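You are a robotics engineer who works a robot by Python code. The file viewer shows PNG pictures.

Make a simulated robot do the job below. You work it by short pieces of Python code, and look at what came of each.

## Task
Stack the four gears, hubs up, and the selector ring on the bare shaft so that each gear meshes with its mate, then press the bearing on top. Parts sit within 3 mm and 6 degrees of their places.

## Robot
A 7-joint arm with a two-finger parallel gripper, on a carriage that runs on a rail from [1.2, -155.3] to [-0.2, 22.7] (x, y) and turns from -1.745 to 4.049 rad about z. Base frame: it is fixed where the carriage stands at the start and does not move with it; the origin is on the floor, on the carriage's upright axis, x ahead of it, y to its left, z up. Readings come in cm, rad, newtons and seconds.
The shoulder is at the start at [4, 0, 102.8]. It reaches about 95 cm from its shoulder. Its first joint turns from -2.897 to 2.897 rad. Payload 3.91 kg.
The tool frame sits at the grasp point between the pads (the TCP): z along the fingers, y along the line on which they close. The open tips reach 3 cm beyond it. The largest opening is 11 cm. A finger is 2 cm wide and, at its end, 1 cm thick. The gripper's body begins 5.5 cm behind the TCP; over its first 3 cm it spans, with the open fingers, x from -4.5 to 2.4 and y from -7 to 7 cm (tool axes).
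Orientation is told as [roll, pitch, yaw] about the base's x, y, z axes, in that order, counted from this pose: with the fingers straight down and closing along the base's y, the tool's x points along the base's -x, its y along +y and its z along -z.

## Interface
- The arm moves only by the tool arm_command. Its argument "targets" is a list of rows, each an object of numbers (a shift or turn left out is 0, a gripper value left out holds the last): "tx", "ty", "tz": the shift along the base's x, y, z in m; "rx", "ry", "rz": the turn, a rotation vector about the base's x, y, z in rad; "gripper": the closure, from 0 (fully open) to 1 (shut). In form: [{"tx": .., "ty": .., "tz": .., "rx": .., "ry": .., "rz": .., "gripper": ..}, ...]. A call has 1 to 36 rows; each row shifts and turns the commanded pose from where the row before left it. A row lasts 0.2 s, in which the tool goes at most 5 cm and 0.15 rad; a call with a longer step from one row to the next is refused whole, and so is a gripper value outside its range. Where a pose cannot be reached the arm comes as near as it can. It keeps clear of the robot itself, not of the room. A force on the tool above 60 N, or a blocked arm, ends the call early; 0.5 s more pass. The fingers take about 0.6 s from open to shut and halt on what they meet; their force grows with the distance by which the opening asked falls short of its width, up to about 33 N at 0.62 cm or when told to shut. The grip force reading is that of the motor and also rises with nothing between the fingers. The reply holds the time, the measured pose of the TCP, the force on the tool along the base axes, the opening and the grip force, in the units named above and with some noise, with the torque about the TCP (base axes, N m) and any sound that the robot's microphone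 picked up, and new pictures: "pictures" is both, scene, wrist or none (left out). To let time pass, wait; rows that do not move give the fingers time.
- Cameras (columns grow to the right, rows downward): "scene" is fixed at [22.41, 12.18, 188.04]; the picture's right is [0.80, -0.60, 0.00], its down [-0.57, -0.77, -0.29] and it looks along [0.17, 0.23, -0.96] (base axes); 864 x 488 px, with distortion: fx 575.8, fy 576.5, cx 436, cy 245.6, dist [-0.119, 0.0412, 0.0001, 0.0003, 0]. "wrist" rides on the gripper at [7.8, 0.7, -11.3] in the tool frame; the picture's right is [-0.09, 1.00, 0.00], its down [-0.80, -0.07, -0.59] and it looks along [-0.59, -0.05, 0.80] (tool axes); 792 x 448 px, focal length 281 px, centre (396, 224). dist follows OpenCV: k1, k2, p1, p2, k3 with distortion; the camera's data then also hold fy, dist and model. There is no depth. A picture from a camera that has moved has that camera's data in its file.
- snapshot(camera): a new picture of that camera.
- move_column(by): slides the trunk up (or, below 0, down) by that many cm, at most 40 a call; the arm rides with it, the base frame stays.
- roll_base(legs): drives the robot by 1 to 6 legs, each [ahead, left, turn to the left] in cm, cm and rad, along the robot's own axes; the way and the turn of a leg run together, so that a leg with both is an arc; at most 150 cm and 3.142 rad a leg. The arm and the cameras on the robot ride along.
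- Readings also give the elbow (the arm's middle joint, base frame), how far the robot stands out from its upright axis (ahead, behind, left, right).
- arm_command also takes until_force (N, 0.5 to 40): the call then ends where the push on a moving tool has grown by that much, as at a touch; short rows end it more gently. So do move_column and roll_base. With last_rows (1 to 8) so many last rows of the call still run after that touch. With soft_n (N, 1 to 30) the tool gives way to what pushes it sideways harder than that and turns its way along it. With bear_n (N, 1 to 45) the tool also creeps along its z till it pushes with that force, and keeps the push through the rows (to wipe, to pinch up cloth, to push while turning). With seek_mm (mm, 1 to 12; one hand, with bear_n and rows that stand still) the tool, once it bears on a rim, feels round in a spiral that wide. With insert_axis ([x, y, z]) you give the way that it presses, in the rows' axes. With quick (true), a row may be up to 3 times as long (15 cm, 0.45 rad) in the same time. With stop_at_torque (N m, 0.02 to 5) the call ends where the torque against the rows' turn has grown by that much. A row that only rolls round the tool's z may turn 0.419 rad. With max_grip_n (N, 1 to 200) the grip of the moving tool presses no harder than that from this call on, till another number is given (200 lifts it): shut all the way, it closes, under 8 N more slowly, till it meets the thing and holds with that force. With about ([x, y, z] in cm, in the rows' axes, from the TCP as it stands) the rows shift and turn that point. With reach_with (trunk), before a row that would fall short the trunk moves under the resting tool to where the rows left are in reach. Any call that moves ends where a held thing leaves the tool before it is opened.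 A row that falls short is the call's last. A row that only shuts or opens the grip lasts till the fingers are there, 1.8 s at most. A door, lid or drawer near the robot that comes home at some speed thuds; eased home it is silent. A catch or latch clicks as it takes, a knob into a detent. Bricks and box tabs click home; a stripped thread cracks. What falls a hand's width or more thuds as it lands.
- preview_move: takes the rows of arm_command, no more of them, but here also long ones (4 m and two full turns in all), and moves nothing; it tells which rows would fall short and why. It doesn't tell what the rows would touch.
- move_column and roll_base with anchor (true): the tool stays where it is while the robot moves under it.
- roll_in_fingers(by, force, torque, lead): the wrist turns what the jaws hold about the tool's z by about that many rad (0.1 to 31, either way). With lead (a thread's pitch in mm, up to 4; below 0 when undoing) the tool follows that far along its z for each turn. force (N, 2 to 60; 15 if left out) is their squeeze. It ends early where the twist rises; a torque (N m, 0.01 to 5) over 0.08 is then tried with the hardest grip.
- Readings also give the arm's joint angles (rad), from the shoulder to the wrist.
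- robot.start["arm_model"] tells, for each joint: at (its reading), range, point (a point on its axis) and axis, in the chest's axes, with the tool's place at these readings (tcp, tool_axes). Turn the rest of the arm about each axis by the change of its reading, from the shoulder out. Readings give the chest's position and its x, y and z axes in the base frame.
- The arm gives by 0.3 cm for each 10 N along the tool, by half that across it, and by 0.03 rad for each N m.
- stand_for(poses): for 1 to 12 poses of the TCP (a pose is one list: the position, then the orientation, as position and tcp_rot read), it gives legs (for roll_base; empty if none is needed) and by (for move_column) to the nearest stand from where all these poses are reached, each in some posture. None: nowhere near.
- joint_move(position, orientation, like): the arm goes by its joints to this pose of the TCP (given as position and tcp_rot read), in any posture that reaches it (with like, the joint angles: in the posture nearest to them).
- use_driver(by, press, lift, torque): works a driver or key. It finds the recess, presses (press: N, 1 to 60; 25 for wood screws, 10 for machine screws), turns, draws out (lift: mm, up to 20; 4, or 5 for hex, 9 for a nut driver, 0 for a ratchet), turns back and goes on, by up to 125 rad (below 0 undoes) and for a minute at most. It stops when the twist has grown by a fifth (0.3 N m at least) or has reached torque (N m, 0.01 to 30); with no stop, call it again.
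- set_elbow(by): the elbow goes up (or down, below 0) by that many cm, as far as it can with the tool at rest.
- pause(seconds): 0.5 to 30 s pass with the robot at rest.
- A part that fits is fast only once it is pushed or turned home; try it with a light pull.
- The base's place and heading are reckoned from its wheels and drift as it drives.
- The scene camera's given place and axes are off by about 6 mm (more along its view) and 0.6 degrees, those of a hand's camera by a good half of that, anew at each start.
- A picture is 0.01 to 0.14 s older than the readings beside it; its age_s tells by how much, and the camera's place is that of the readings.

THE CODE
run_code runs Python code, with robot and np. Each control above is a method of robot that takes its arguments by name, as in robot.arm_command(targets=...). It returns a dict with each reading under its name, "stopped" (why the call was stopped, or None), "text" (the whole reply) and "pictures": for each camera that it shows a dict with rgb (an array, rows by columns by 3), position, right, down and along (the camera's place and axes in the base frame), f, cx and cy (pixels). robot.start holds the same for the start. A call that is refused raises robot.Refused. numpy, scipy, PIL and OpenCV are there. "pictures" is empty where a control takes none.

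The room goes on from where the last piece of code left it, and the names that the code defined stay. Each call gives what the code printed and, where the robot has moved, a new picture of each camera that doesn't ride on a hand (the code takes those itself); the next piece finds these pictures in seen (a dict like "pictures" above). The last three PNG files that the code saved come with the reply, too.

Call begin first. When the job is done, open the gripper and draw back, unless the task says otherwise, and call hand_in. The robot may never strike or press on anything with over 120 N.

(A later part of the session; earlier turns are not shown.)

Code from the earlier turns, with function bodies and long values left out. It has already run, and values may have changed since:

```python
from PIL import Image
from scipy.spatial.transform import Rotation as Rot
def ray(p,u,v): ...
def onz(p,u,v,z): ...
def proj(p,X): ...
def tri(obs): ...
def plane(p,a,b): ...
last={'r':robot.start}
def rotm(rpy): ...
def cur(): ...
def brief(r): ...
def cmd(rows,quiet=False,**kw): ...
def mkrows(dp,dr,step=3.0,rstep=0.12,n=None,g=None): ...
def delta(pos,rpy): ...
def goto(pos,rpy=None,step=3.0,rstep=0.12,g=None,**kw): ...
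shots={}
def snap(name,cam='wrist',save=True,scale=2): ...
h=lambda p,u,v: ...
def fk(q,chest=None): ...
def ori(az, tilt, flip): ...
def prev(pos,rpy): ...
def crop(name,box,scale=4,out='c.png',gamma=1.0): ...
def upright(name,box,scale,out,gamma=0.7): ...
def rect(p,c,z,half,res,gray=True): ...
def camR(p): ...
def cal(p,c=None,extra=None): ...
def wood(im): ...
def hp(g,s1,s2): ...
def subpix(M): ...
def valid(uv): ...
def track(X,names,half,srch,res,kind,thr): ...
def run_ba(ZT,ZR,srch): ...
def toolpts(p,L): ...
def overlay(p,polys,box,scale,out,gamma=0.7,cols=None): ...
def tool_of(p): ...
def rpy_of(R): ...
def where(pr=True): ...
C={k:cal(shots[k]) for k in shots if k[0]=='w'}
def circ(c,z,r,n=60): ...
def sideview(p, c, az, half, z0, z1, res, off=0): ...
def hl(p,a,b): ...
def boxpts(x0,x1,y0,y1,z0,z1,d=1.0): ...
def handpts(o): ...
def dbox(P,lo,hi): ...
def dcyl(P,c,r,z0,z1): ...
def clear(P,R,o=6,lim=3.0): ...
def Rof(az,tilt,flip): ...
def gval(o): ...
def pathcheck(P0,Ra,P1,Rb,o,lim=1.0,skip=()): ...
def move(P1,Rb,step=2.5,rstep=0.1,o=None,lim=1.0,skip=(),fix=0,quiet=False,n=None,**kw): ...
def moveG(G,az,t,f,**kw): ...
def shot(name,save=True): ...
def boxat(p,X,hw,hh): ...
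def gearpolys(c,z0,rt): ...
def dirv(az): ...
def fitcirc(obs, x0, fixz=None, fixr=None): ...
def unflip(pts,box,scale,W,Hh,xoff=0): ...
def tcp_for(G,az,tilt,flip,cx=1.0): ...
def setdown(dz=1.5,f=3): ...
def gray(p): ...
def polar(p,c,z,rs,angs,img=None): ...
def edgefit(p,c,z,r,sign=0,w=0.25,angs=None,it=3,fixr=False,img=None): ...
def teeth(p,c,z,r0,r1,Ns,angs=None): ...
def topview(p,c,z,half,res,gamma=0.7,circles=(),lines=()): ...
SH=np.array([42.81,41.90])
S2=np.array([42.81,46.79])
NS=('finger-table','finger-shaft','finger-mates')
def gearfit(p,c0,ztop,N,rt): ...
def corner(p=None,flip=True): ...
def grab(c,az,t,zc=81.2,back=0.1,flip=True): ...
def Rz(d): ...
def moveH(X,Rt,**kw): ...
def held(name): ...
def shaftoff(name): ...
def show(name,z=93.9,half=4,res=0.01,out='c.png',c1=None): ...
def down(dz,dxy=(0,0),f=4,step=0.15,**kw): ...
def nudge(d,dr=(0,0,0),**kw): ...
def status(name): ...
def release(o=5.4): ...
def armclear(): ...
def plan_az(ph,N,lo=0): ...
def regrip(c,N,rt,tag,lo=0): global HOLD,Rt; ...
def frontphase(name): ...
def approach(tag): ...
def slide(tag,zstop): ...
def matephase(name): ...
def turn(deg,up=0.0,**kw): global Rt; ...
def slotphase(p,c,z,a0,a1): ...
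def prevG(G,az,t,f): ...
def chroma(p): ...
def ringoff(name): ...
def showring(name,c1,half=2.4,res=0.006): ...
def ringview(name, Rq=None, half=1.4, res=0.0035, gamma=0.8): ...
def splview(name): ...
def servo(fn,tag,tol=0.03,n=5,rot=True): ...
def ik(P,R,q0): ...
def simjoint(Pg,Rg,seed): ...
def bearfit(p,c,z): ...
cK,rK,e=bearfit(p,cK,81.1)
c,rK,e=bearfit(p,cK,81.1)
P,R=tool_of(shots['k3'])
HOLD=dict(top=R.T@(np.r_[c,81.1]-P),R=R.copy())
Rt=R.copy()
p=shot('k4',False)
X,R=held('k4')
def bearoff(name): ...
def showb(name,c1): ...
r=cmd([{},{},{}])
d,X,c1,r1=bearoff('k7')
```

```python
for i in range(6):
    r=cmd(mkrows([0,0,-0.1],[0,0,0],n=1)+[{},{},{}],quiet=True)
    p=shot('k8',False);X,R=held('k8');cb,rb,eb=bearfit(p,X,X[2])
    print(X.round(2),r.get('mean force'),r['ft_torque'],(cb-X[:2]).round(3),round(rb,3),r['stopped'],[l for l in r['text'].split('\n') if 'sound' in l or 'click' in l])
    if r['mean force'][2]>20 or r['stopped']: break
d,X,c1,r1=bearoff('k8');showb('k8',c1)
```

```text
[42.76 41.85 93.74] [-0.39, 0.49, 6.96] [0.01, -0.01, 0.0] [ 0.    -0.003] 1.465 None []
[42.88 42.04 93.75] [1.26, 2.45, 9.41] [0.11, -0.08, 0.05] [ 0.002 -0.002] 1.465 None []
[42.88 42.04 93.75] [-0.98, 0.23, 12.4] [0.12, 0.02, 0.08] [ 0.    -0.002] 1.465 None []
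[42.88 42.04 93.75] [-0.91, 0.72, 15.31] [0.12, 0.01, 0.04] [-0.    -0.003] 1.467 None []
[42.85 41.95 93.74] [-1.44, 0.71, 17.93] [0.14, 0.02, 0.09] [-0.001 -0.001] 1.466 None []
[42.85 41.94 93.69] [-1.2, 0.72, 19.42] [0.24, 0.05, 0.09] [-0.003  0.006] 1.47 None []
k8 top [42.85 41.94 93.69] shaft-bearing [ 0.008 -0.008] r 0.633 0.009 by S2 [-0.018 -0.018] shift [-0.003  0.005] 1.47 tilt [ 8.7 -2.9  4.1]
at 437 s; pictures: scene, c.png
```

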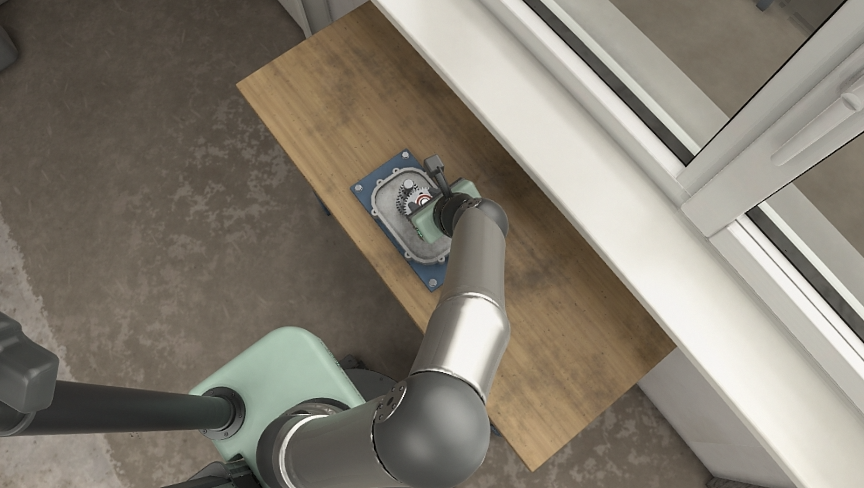

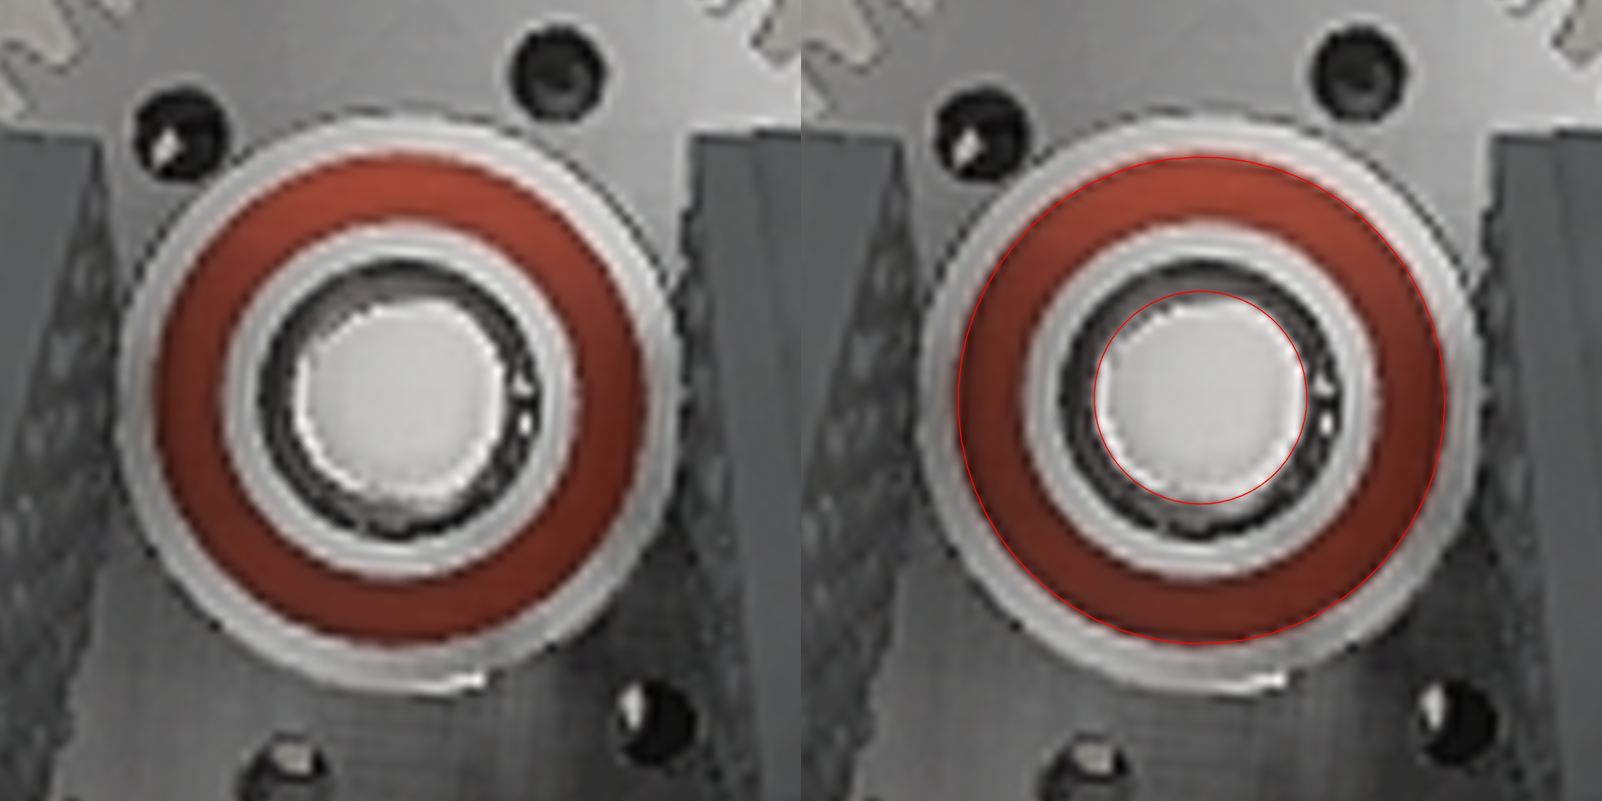

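```python
r=cmd(mkrows([0,0,0.68],[0,0,0],n=4)+[{},{},{}]);print(r.get('mean force'))
release()
STACK=[(2.9,86.0),(3.35,89.6),(3.87,91.6),(1.75,93.9)]
move((42,42,107),Rof(-90,0,False));armclear()
move((37,44.5,105),Rof(0,0,False));armclear()
move((34.5,44.5,100),Rof(0,30,False));armclear()
move((34.5,44.5,94),Rof(0,45,False));armclear()
p=shot('v1')
a=overlay(p,[],(316,60,486,260),5,None,0.7);b=overlay(p,[circ(SH,93.9,.65),circ(SH,93.65,1.75),circ(SH,92.55,1.75),circ(SH,91.55,3.85)],(316,60,486,260),5,None,0.7)
Image.fromarray(np.hstack([b,a])[::-1,::-1]).save('c.png')
```

```text
t 438.2 pos [42.73, 40.96, 95.83] rot [0.002, 0.633, -1.564] F [0.6, -0.2, -0.5] T [0.06, -0.04, 0.03] open 3.27 gf 33.3 stop None
[0.28, -0.21, -0.58]
t 439.2 pos [42.73, 40.97, 95.84] rot [0.002, 0.633, -1.564] F [-0.7, -0.3, -0.3] T [0.02, 0.03, 0.0] open 5.41 gf 0.0 stop None
t 440.4 pos [42.64, 40.46, 97.15] rot [0.003, 0.633, -1.562] F [0.2, 0.5, 0.2] T [0.01, 0.01, -0.02] open 5.41 gf 0.1 stop None
TCP [ 42.83  36.24 102.18] err [ 0.1  -0.08 -0.04] [-0.  1. -2.] F [0.4, -0.5, 0.7] open 5.41 q [0.84 0.3  1.08 2.14 0.52 0.79 1.41] stop None clear {}
TCP [ 41.92  42.02 107.18] err [-0.08  0.02  0.18] [ 3.  3. -3.] F [0.4, -0.1, 0.3] open 5.41 q [ 0.24  0.24  0.88  1.86 -0.2   1.14  2.29] stop None clear {}
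  elbow [ 16.  20. 139.] wrist [ 42.  42. 128.] {'sill': 24.4, 'table': 43.7, 'housing': 41.0, 'shaft': 29.8, 'mates': 30.9, 'window': 20.1}
TCP [ 37.    44.49 104.87] err [ 0.   -0.01 -0.13] [ 4. -3.  2.] F [-0.1, -1.3, -0.1] open 5.41 q [ 0.46  0.31  1.27  1.98 -0.34  1.08  0.96] stop None clear {}
  elbow [ 17.  18. 139.] wrist [ 37.  44. 125.] {'sill': 25.7, 'table': 41.5, 'housing': 38.7, 'shaft': 27.9, 'mates': 28.9, 'window': 25.1}
TCP [ 34.58  44.68 100.11] err [0.08 0.18 0.11] [ 1. -0. -4.] F [-0.7, -0.2, -0.7] open 5.41 q [ 0.32  0.03  1.22  2.36 -0.84  0.6   1.57] stop None clear {}
  elbow [  7.  22. 141.] wrist [ 24.  45. 118.] {'sill': 31.8, 'table': 34.2, 'housing': 33.0, 'shaft': 25.5, 'mates': 26.6, 'window': 37.8}
TCP [34.37 44.54 93.62] err [-0.13  0.04 -0.38] [0. 0. 4.] F [0.3, 0.5, 0.4] open 5.41 q [-0.05  0.35  1.03  2.52 -1.71  0.93  2.48] stop None clear {'finger-shaft': 1.9}
  elbow [ 18.  24. 138.] wrist [ 20.  44. 108.] {'sill': 33.5, 'table': 25.8, 'housing': 26.0, 'shaft': 21.5, 'mates': 22.9, 'window': 42.0}
at 450 s; pictures: scene, v1.png, c.png
```

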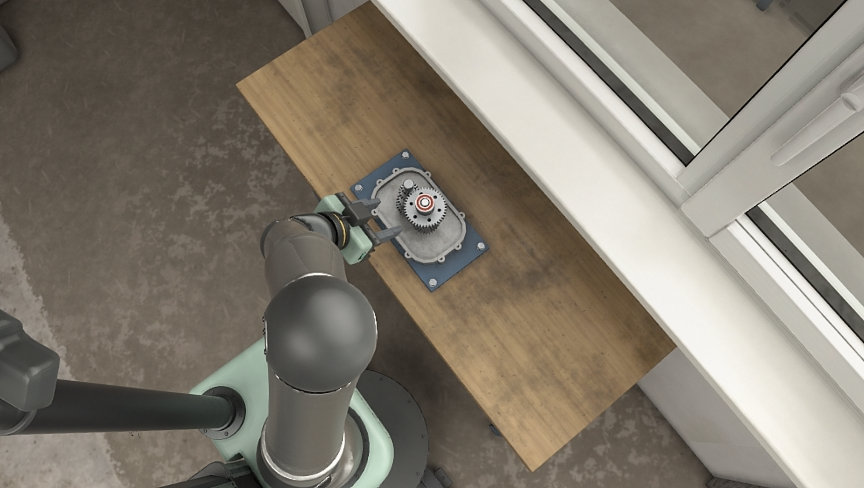

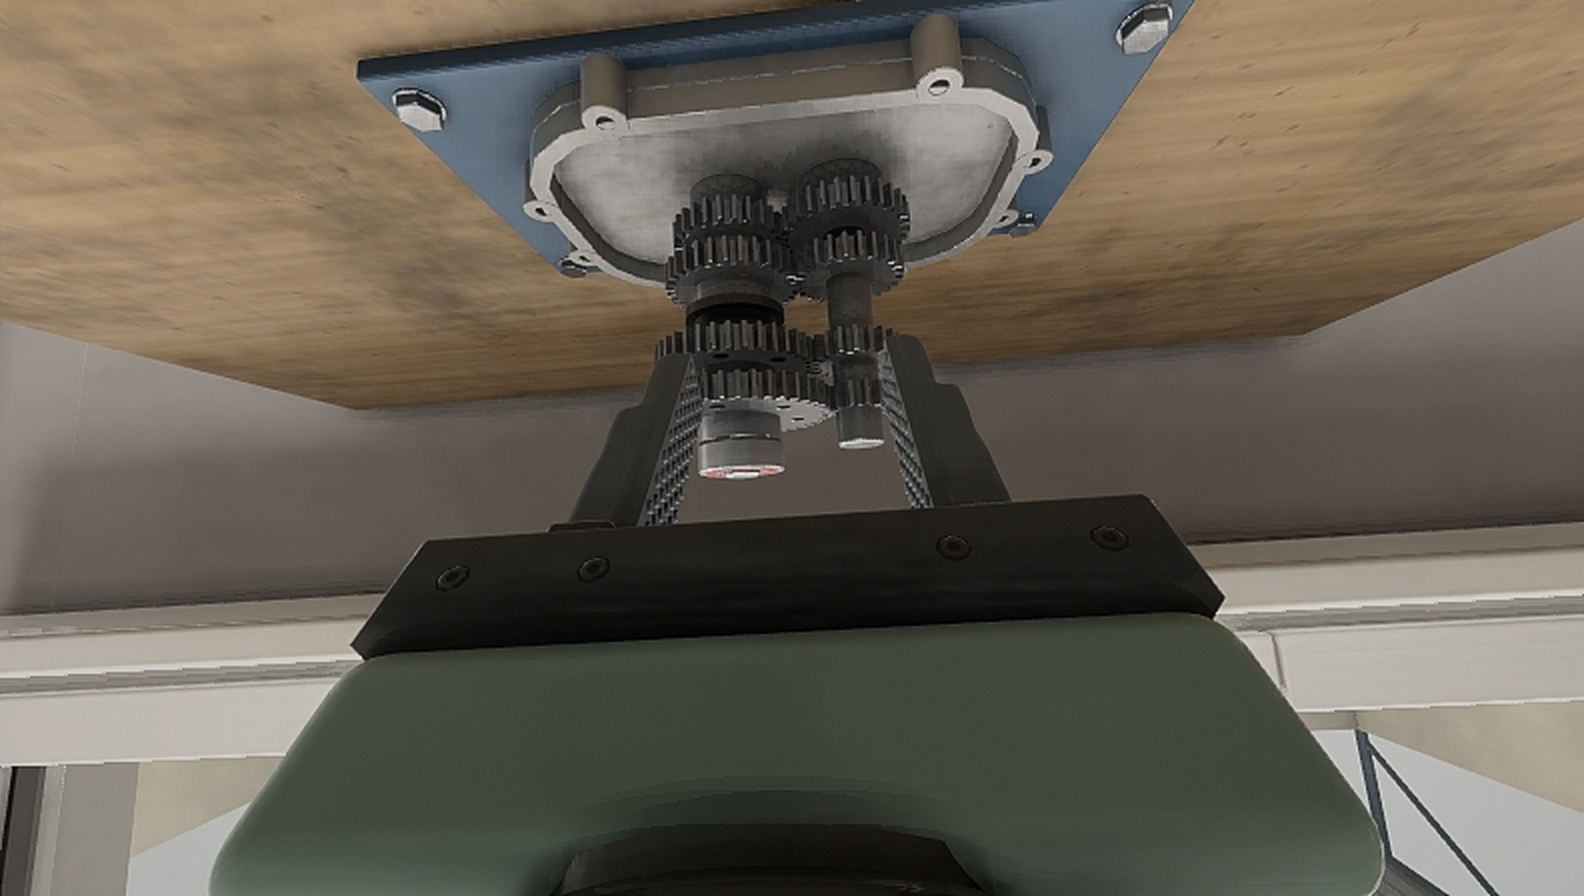

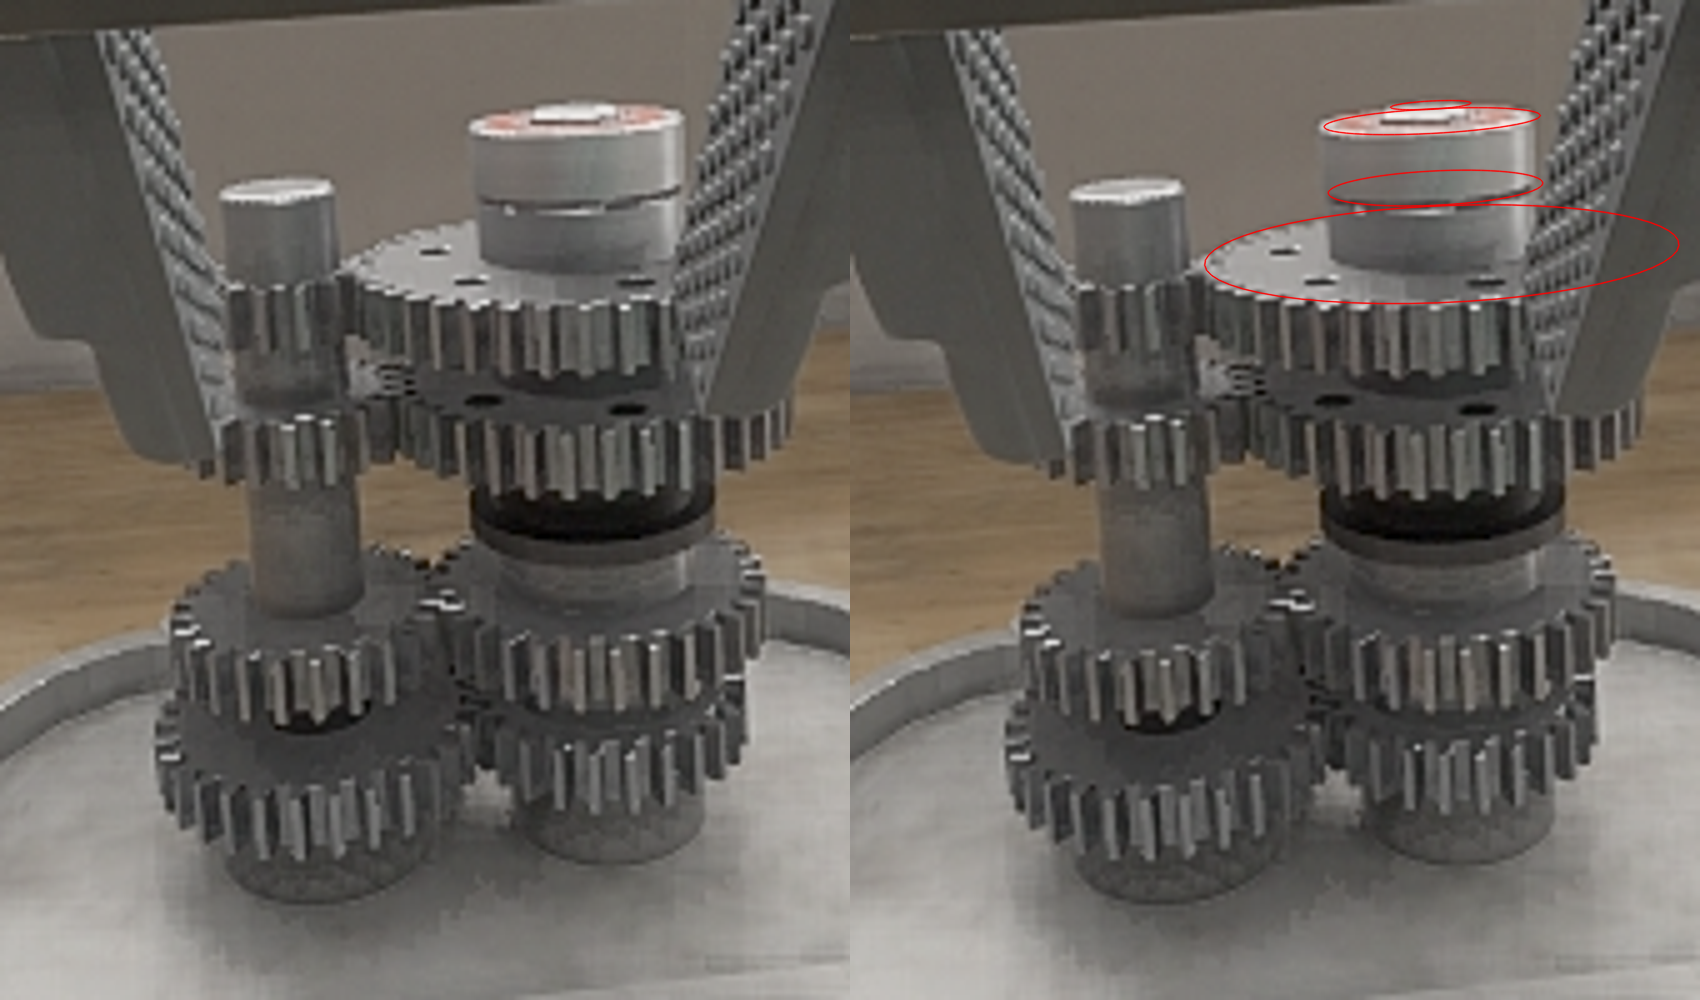

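```python
move((34.5,44.5,101),Rof(0,30,False));
move((40,42.5,102),Rof(0,0,False));armclear()
Rv=Rof(0,0,False)
move((*SH,99),Rv,skip=NS,o=1.9,fix=1,step=1.5);armclear()
def pressoff(name):
    p=shot(name,False);P,R=tool_of(shots[name]);tip=P+R@[0,0,3]
    cb,rb,eb=edgefit(p,SH,93.68,1.46,-1,w=0.25,img=chroma(p),angs=np.arange(120,240,3),fixr=True)
    print('tip',tip.round(2),'bearing',cb.round(2),eb,'open',last['r']['opening']);return cb-tip[:2],tip
d,tip=pressoff('p1')
r=down(tip[2]-94.3,d,step=0.3,f=3)
d,tip=pressoff('p2')
Image.fromarray(overlay(C['p2'],[circ(SH,93.68,1.46)],(326,120,466,240),7,None,0.7)[::-1,::-1]).save('c.png')
```

```text
TCP [ 34.57  44.38 101.43] err [ 0.07 -0.12  0.43] [-3.  1.  3.] F [1.0, -0.4, 0.1] open 5.41 q [ 0.28 -0.04  1.13  2.34 -0.69  0.57  1.4 ] stop None clear {'finger-shaft': 1.8}
TCP [ 39.8   42.53 101.77] err [-0.2   0.03 -0.23] [ 0.  4. -8.] F [0.6, 0.6, 0.0] open 5.41 q [ 0.36  0.34  1.08  1.99 -0.35  1.02  0.9 ] stop None clear {}
  elbow [ 19.  18. 138.] wrist [ 40.  43. 122.] {'sill': 21.3, 'table': 38.2, 'housing': 35.5, 'shaft': 24.3, 'mates': 25.5, 'window': 22.1}
TCP [42.71 41.73 99.08] err [-0.1  -0.17  0.08] [ 6. -2.  2.] F [-0.8, -0.5, 0.0] open 1.9 q [ 0.31  0.43  1.01  1.96 -0.44  0.98  0.91] stop None clear {}
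  elbow [ 22.  18. 137.] wrist [ 43.  42. 120.] {'sill': 17.5, 'table': 35.6, 'housing': 32.8, 'shaft': 21.7, 'mates': 22.9, 'window': 19.4}
tip [42.72 41.75 96.08] bearing [42.85 41.86] 0.004444082303617813 open 1.9
t 455.7 pos [42.81, 42.14, 97.28] rot [0.008, -0.001, 0.001] F [-0.5, -0.2, 0.0] T [-0.01, -0.01, 0.01] open 1.9 gf 0.1 stop None
tip [42.99 42.01 94.29] bearing [42.95 41.87] 0.005106017443973876 open 1.9
at 456 s; pictures: scene, c.png
```

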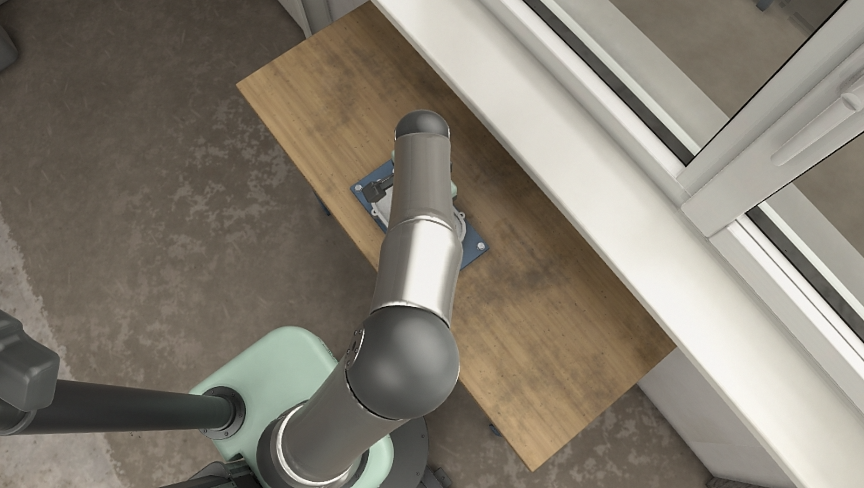

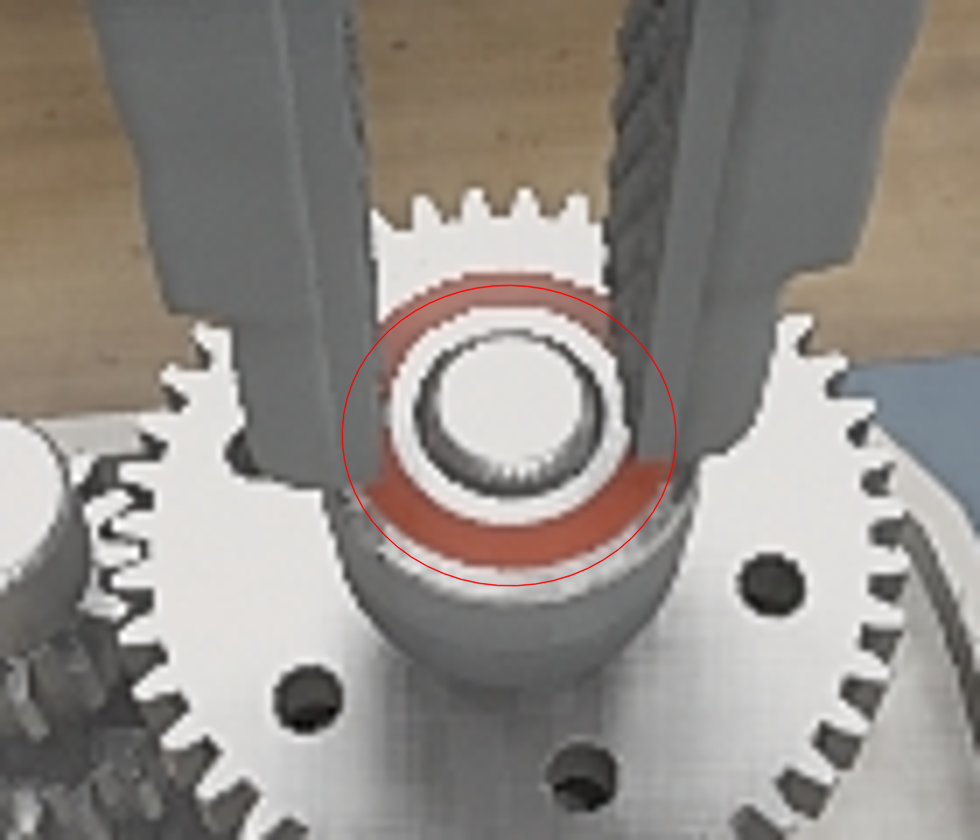

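```python
r=down(1.0,(-0.03,-0.08),step=0.08,f=4)
d,tip=pressoff('p3')
for F_ in (15,30,40):
    r=cmd([{}]*12,bear_n=F_);print(r.get('mean force'),[l for l in r['text'].split('\n') if not any(l.startswith(k) for k in('t:','position','tcp','force','mean','ft_','opening','grip','joint','elbow','trunk','robot','stands','chest'))])
    d,tip=pressoff('p4')
Image.fromarray(np.hstack([overlay(C[k],[],(336,130,456,240),7,None,0.9)[::-1,::-1] for k in('p3','p4')])).save('c.png')
```

```text
t 458.1 pos [42.78, 42.1, 96.67] rot [0.008, -0.001, 0.001] F [0.3, -1.1, -0.9] T [-0.01, 0.01, 0.02] open 1.93 gf 0.1 stop stopped in row 9: the force on the tool changed by as much as was asked; the commanded pose now lies on the row's line, as far along as the tool got
tip [42.95 41.84 93.83] bearing [42.97 41.79] 0.005025824270789903 open 1.93
t 460.7 pos [42.78, 42.11, 96.66] rot [0.001, -0.004, 0.0] F [-0.4, -1.4, 16.2] T [-0.2, 0.09, -0.01] open 1.93 gf 0.1 stop None
[-0.46, -0.39, 14.49] []
tip [42.85 41.93 93.61] bearing [42.78 41.89] 0.004862986587864437 open 1.93
t 463.3 pos [42.78, 42.12, 96.66] rot [0.001, -0.004, 0.0] F [-1.8, -1.3, 27.2] T [-0.22, 0.22, 0.0] open 1.93 gf 0.5 stop None
[-1.27, -1.57, 28.87] []
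tip [42.85 41.92 93.61] bearing [42.78 41.89] 0.0007634273610284126 open 1.93
t 465.9 pos [42.78, 42.12, 96.66] rot [0.001, -0.004, 0.0] F [-2.8, -2.8, 38.2] T [-0.26, 0.25, -0.01] open 1.93 gf 0.3 stop None
[-1.8, -2.54, 39.29] []
tip [42.85 41.93 93.61] bearing [42.78 41.88] 0.005003614299219361 open 1.93
at 466 s; pictures: scene, c.png
```

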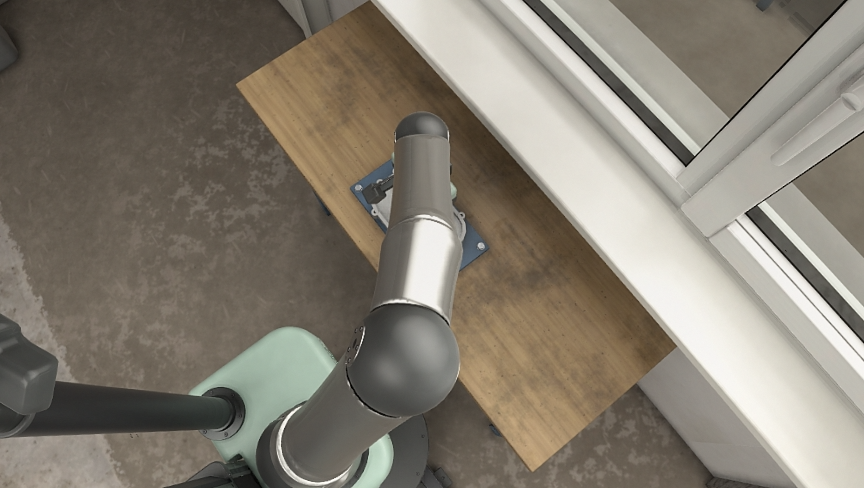

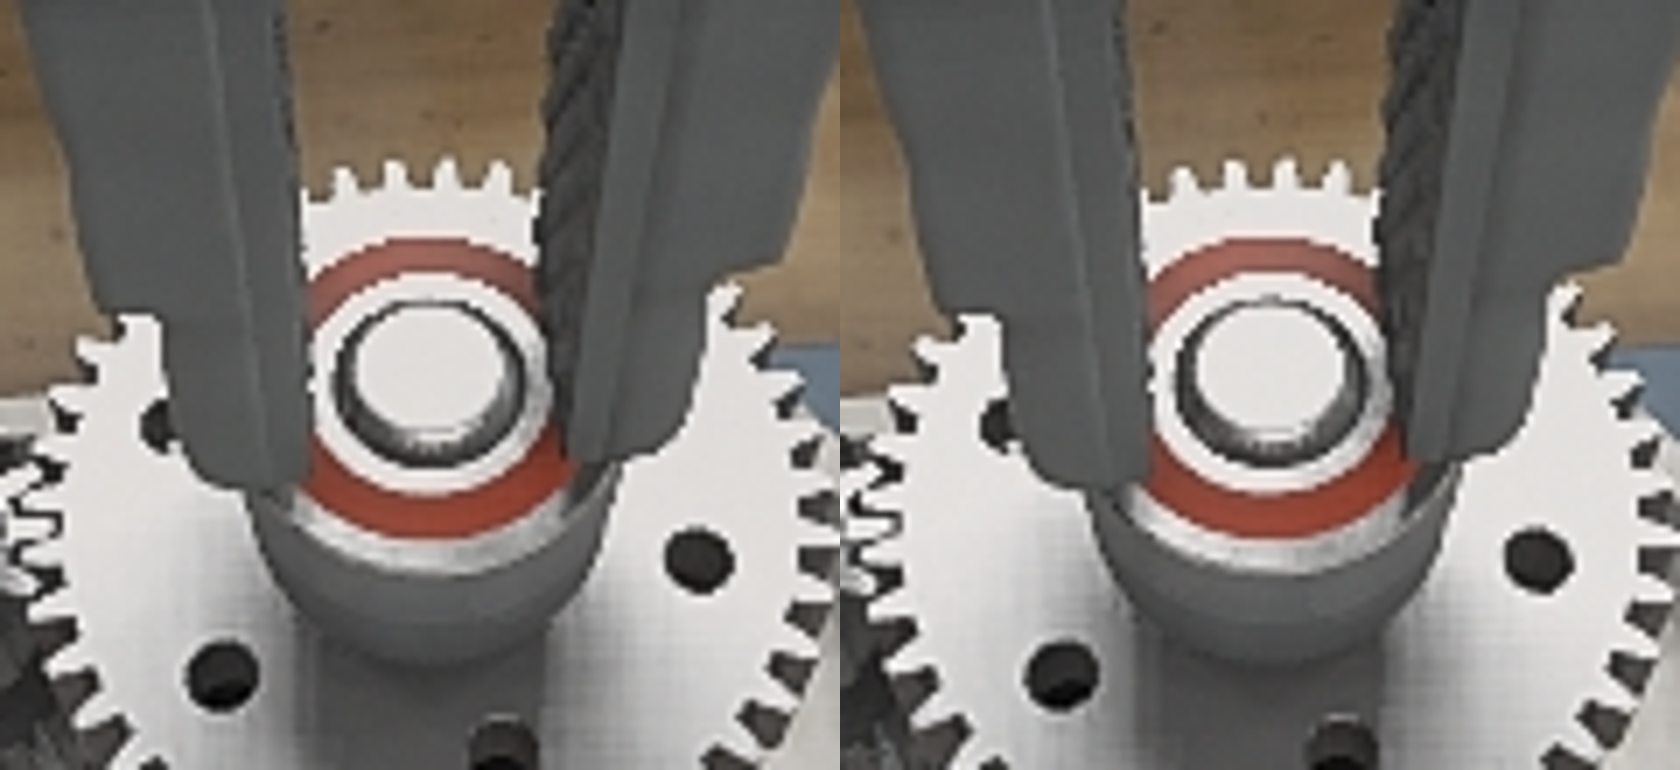

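```python
r=cmd(mkrows([0,0,1.6],[0,0,0],n=6))
r=cmd(mkrows([0,0,4],[0,0,0],n=4));where()
move((38,43,104),Rof(0,0,False),o=11);armclear()
move((34.5,44.5,100),Rof(0,30,False));
move((34.5,44.5,92.3),Rof(0,45,False),step=1.5);armclear()
p=shot('v2',False)
a=overlay(p,[],(316,70,476,260),5,None,0.65);b=overlay(C['w5'],[],(316,80,476,270),5,None,0.65)
Image.fromarray(np.hstack([b,a])[::-1,::-1]).save('c.png')
```

```text
t 467.4 pos [42.79, 42.1, 96.72] rot [0.001, -0.004, 0.0] F [-0.1, 0.1, 0.1] T [0.01, 0.01, 0.04] open 1.89 gf 0.0 stop None
t 468.7 pos [42.84, 42.14, 100.81] rot [0.001, -0.004, 0.0] F [-0.3, 0.2, 0.0] T [-0.02, -0.03, 0.0] open 1.89 gf 0.0 stop None
  camTCP [ 42.97  41.87 100.88] [-0.0002 -0.0035 -0.001 ]
TCP [ 37.98  43.07 104.06] err [-0.02  0.07  0.06] [ 7. -1. -2.] F [-0.2, -0.9, 0.3] open 10.99 q [ 0.38  0.25  1.11  2.   -0.26  1.04  0.85] stop None clear {}
  elbow [ 15.  19. 139.] wrist [ 38.  43. 124.] {'sill': 24.3, 'table': 40.5, 'housing': 37.7, 'shaft': 26.7, 'mates': 27.9, 'window': 24.1}
TCP [34.39 44.52 99.91] err [-0.11  0.02 -0.09] [-4.  4.  2.] F [0.4, -0.4, 0.6] open 10.99 q [ 0.21  0.02  1.1   2.36 -0.82  0.59  1.54] stop None clear {}
TCP [34.69 44.54 92.34] err [0.19 0.04 0.04] [ 1. -4.  2.] F [-0.6, 0.4, 0.1] open 10.99 q [-0.13  0.39  0.93  2.52 -1.77  0.95  2.54] stop None clear {'finger-shaft': 2.3}
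  elbow [ 20.  25. 137.] wrist [ 20.  45. 107.] {'sill': 33.0, 'table': 24.1, 'housing': 24.5, 'shaft': 20.3, 'mates': 21.8, 'window': 40.5}
at 473 s; pictures: scene, c.png
```

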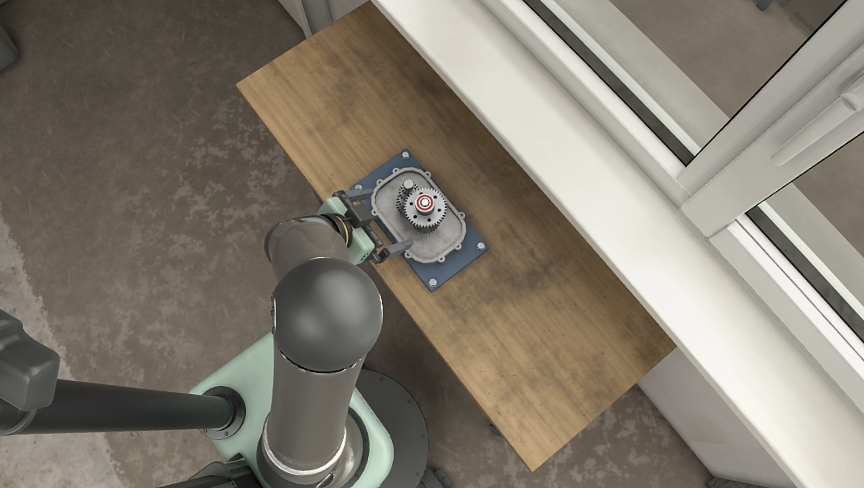

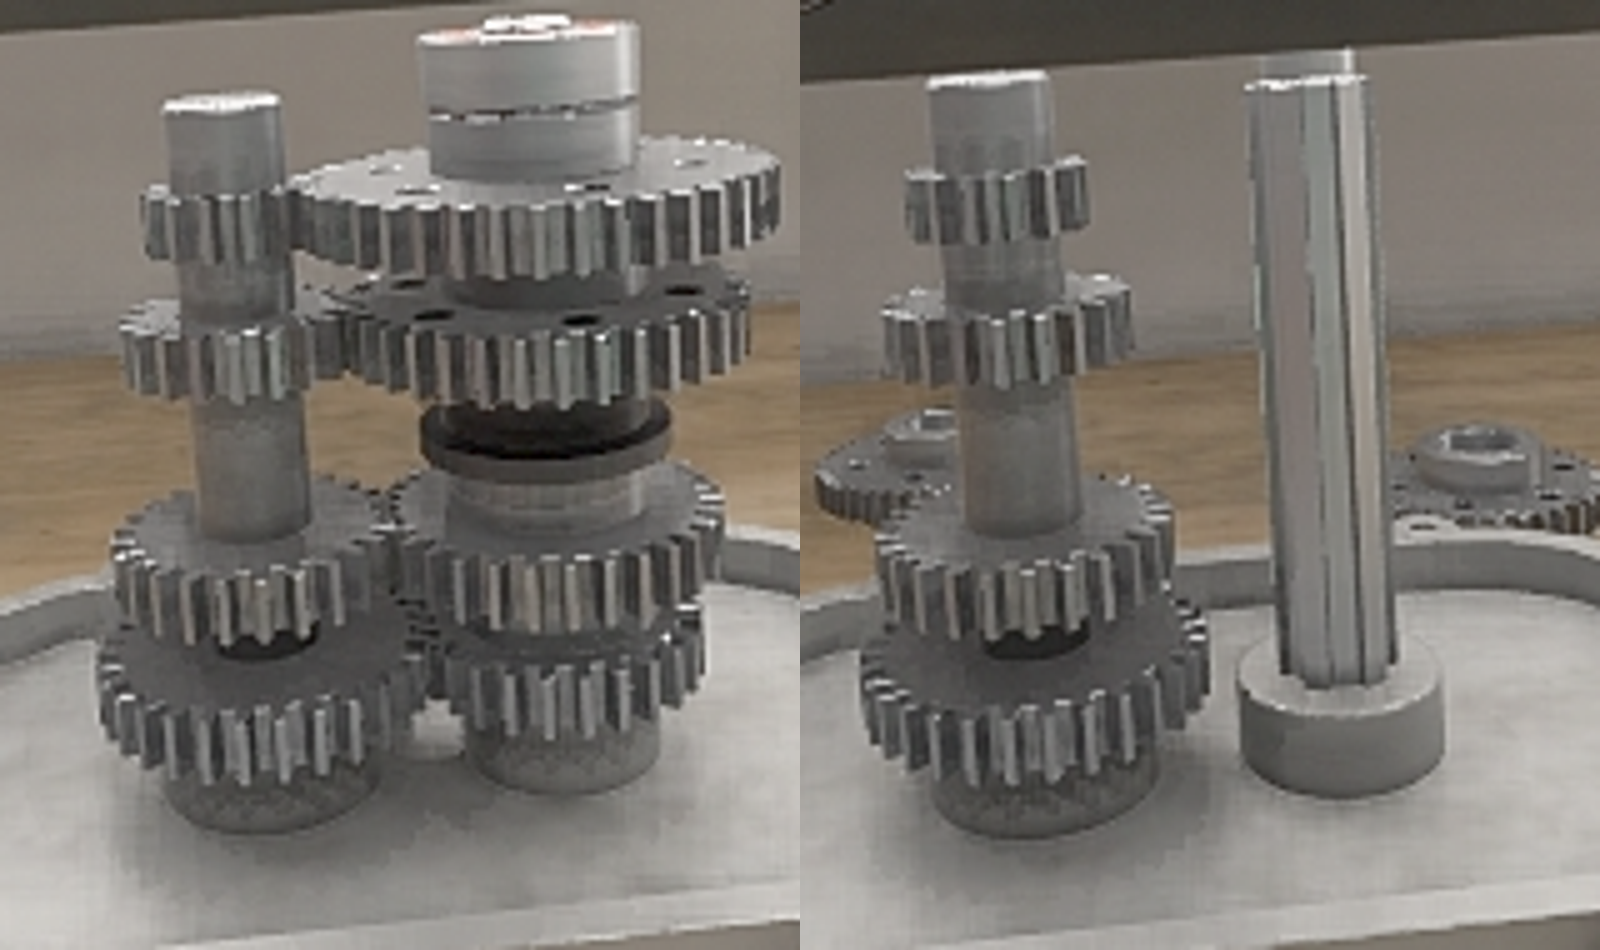

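```python
move((34,44.5,102),Rof(0,30,False))
move((38,30,116),Rof(0,0,False))
move((38,8,120),Rof(0,0,False));armclear()
r=robot.pause(seconds=2);brief(r)
snap('s9','scene',save=False);crop('s9',(320,110,560,330),4,'c.png')
```

```text
TCP [ 34.03  44.46 101.92] err [ 0.03 -0.04 -0.08] [ 1.  5. -1.] F [-0.2, 0.3, -0.4] open 10.99 q [ 0.19 -0.07  1.05  2.34 -0.63  0.58  1.36] stop None clear {'finger-shaft': 2.1}
TCP [ 37.74  29.89 116.09] err [-0.26 -0.11  0.09] [-1. -6.  3.] F [-0.5, 0.1, 0.5] open 10.99 q [ 0.15 -0.13  0.39  1.92  0.05  1.33  0.23] stop None clear {}
TCP [ 38.08   8.13 119.87] err [ 0.08  0.13 -0.13] [1. 6. 1.] F [0.4, 0.3, 0.4] open 10.99 q [ 0.36 -0.1   0.02  1.8   0.    1.45 -0.33] stop None clear {}
  elbow [  4.  20. 141.] wrist [ 38.   8. 140.] {'sill': 37.3, 'table': 56.1, 'housing': 57.8, 'shaft': 52.0, 'mates': 55.8, 'window': 23.9}
t 480.7 pos [37.91, 8.33, 119.82] rot [-0.001, 0.006, 0.004] F [1.4, 0.3, -0.2] T [0.04, 0.0, -0.03] open 10.99 gf 0.0 stop None
at 481 s; pictures: scene, c.png
```

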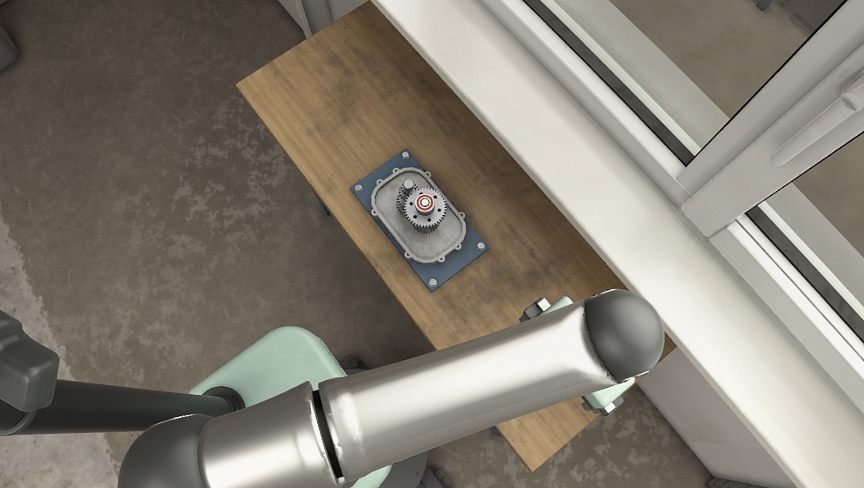

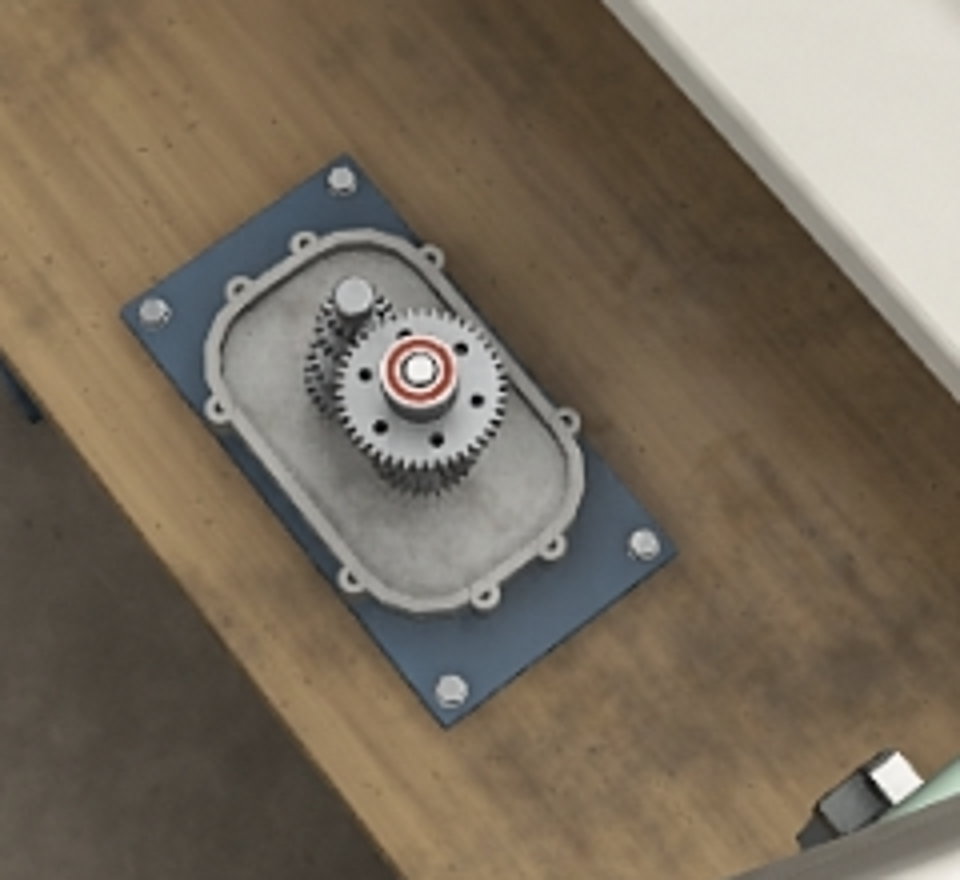

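Request:
hand_in()

```text
Handed in.
```

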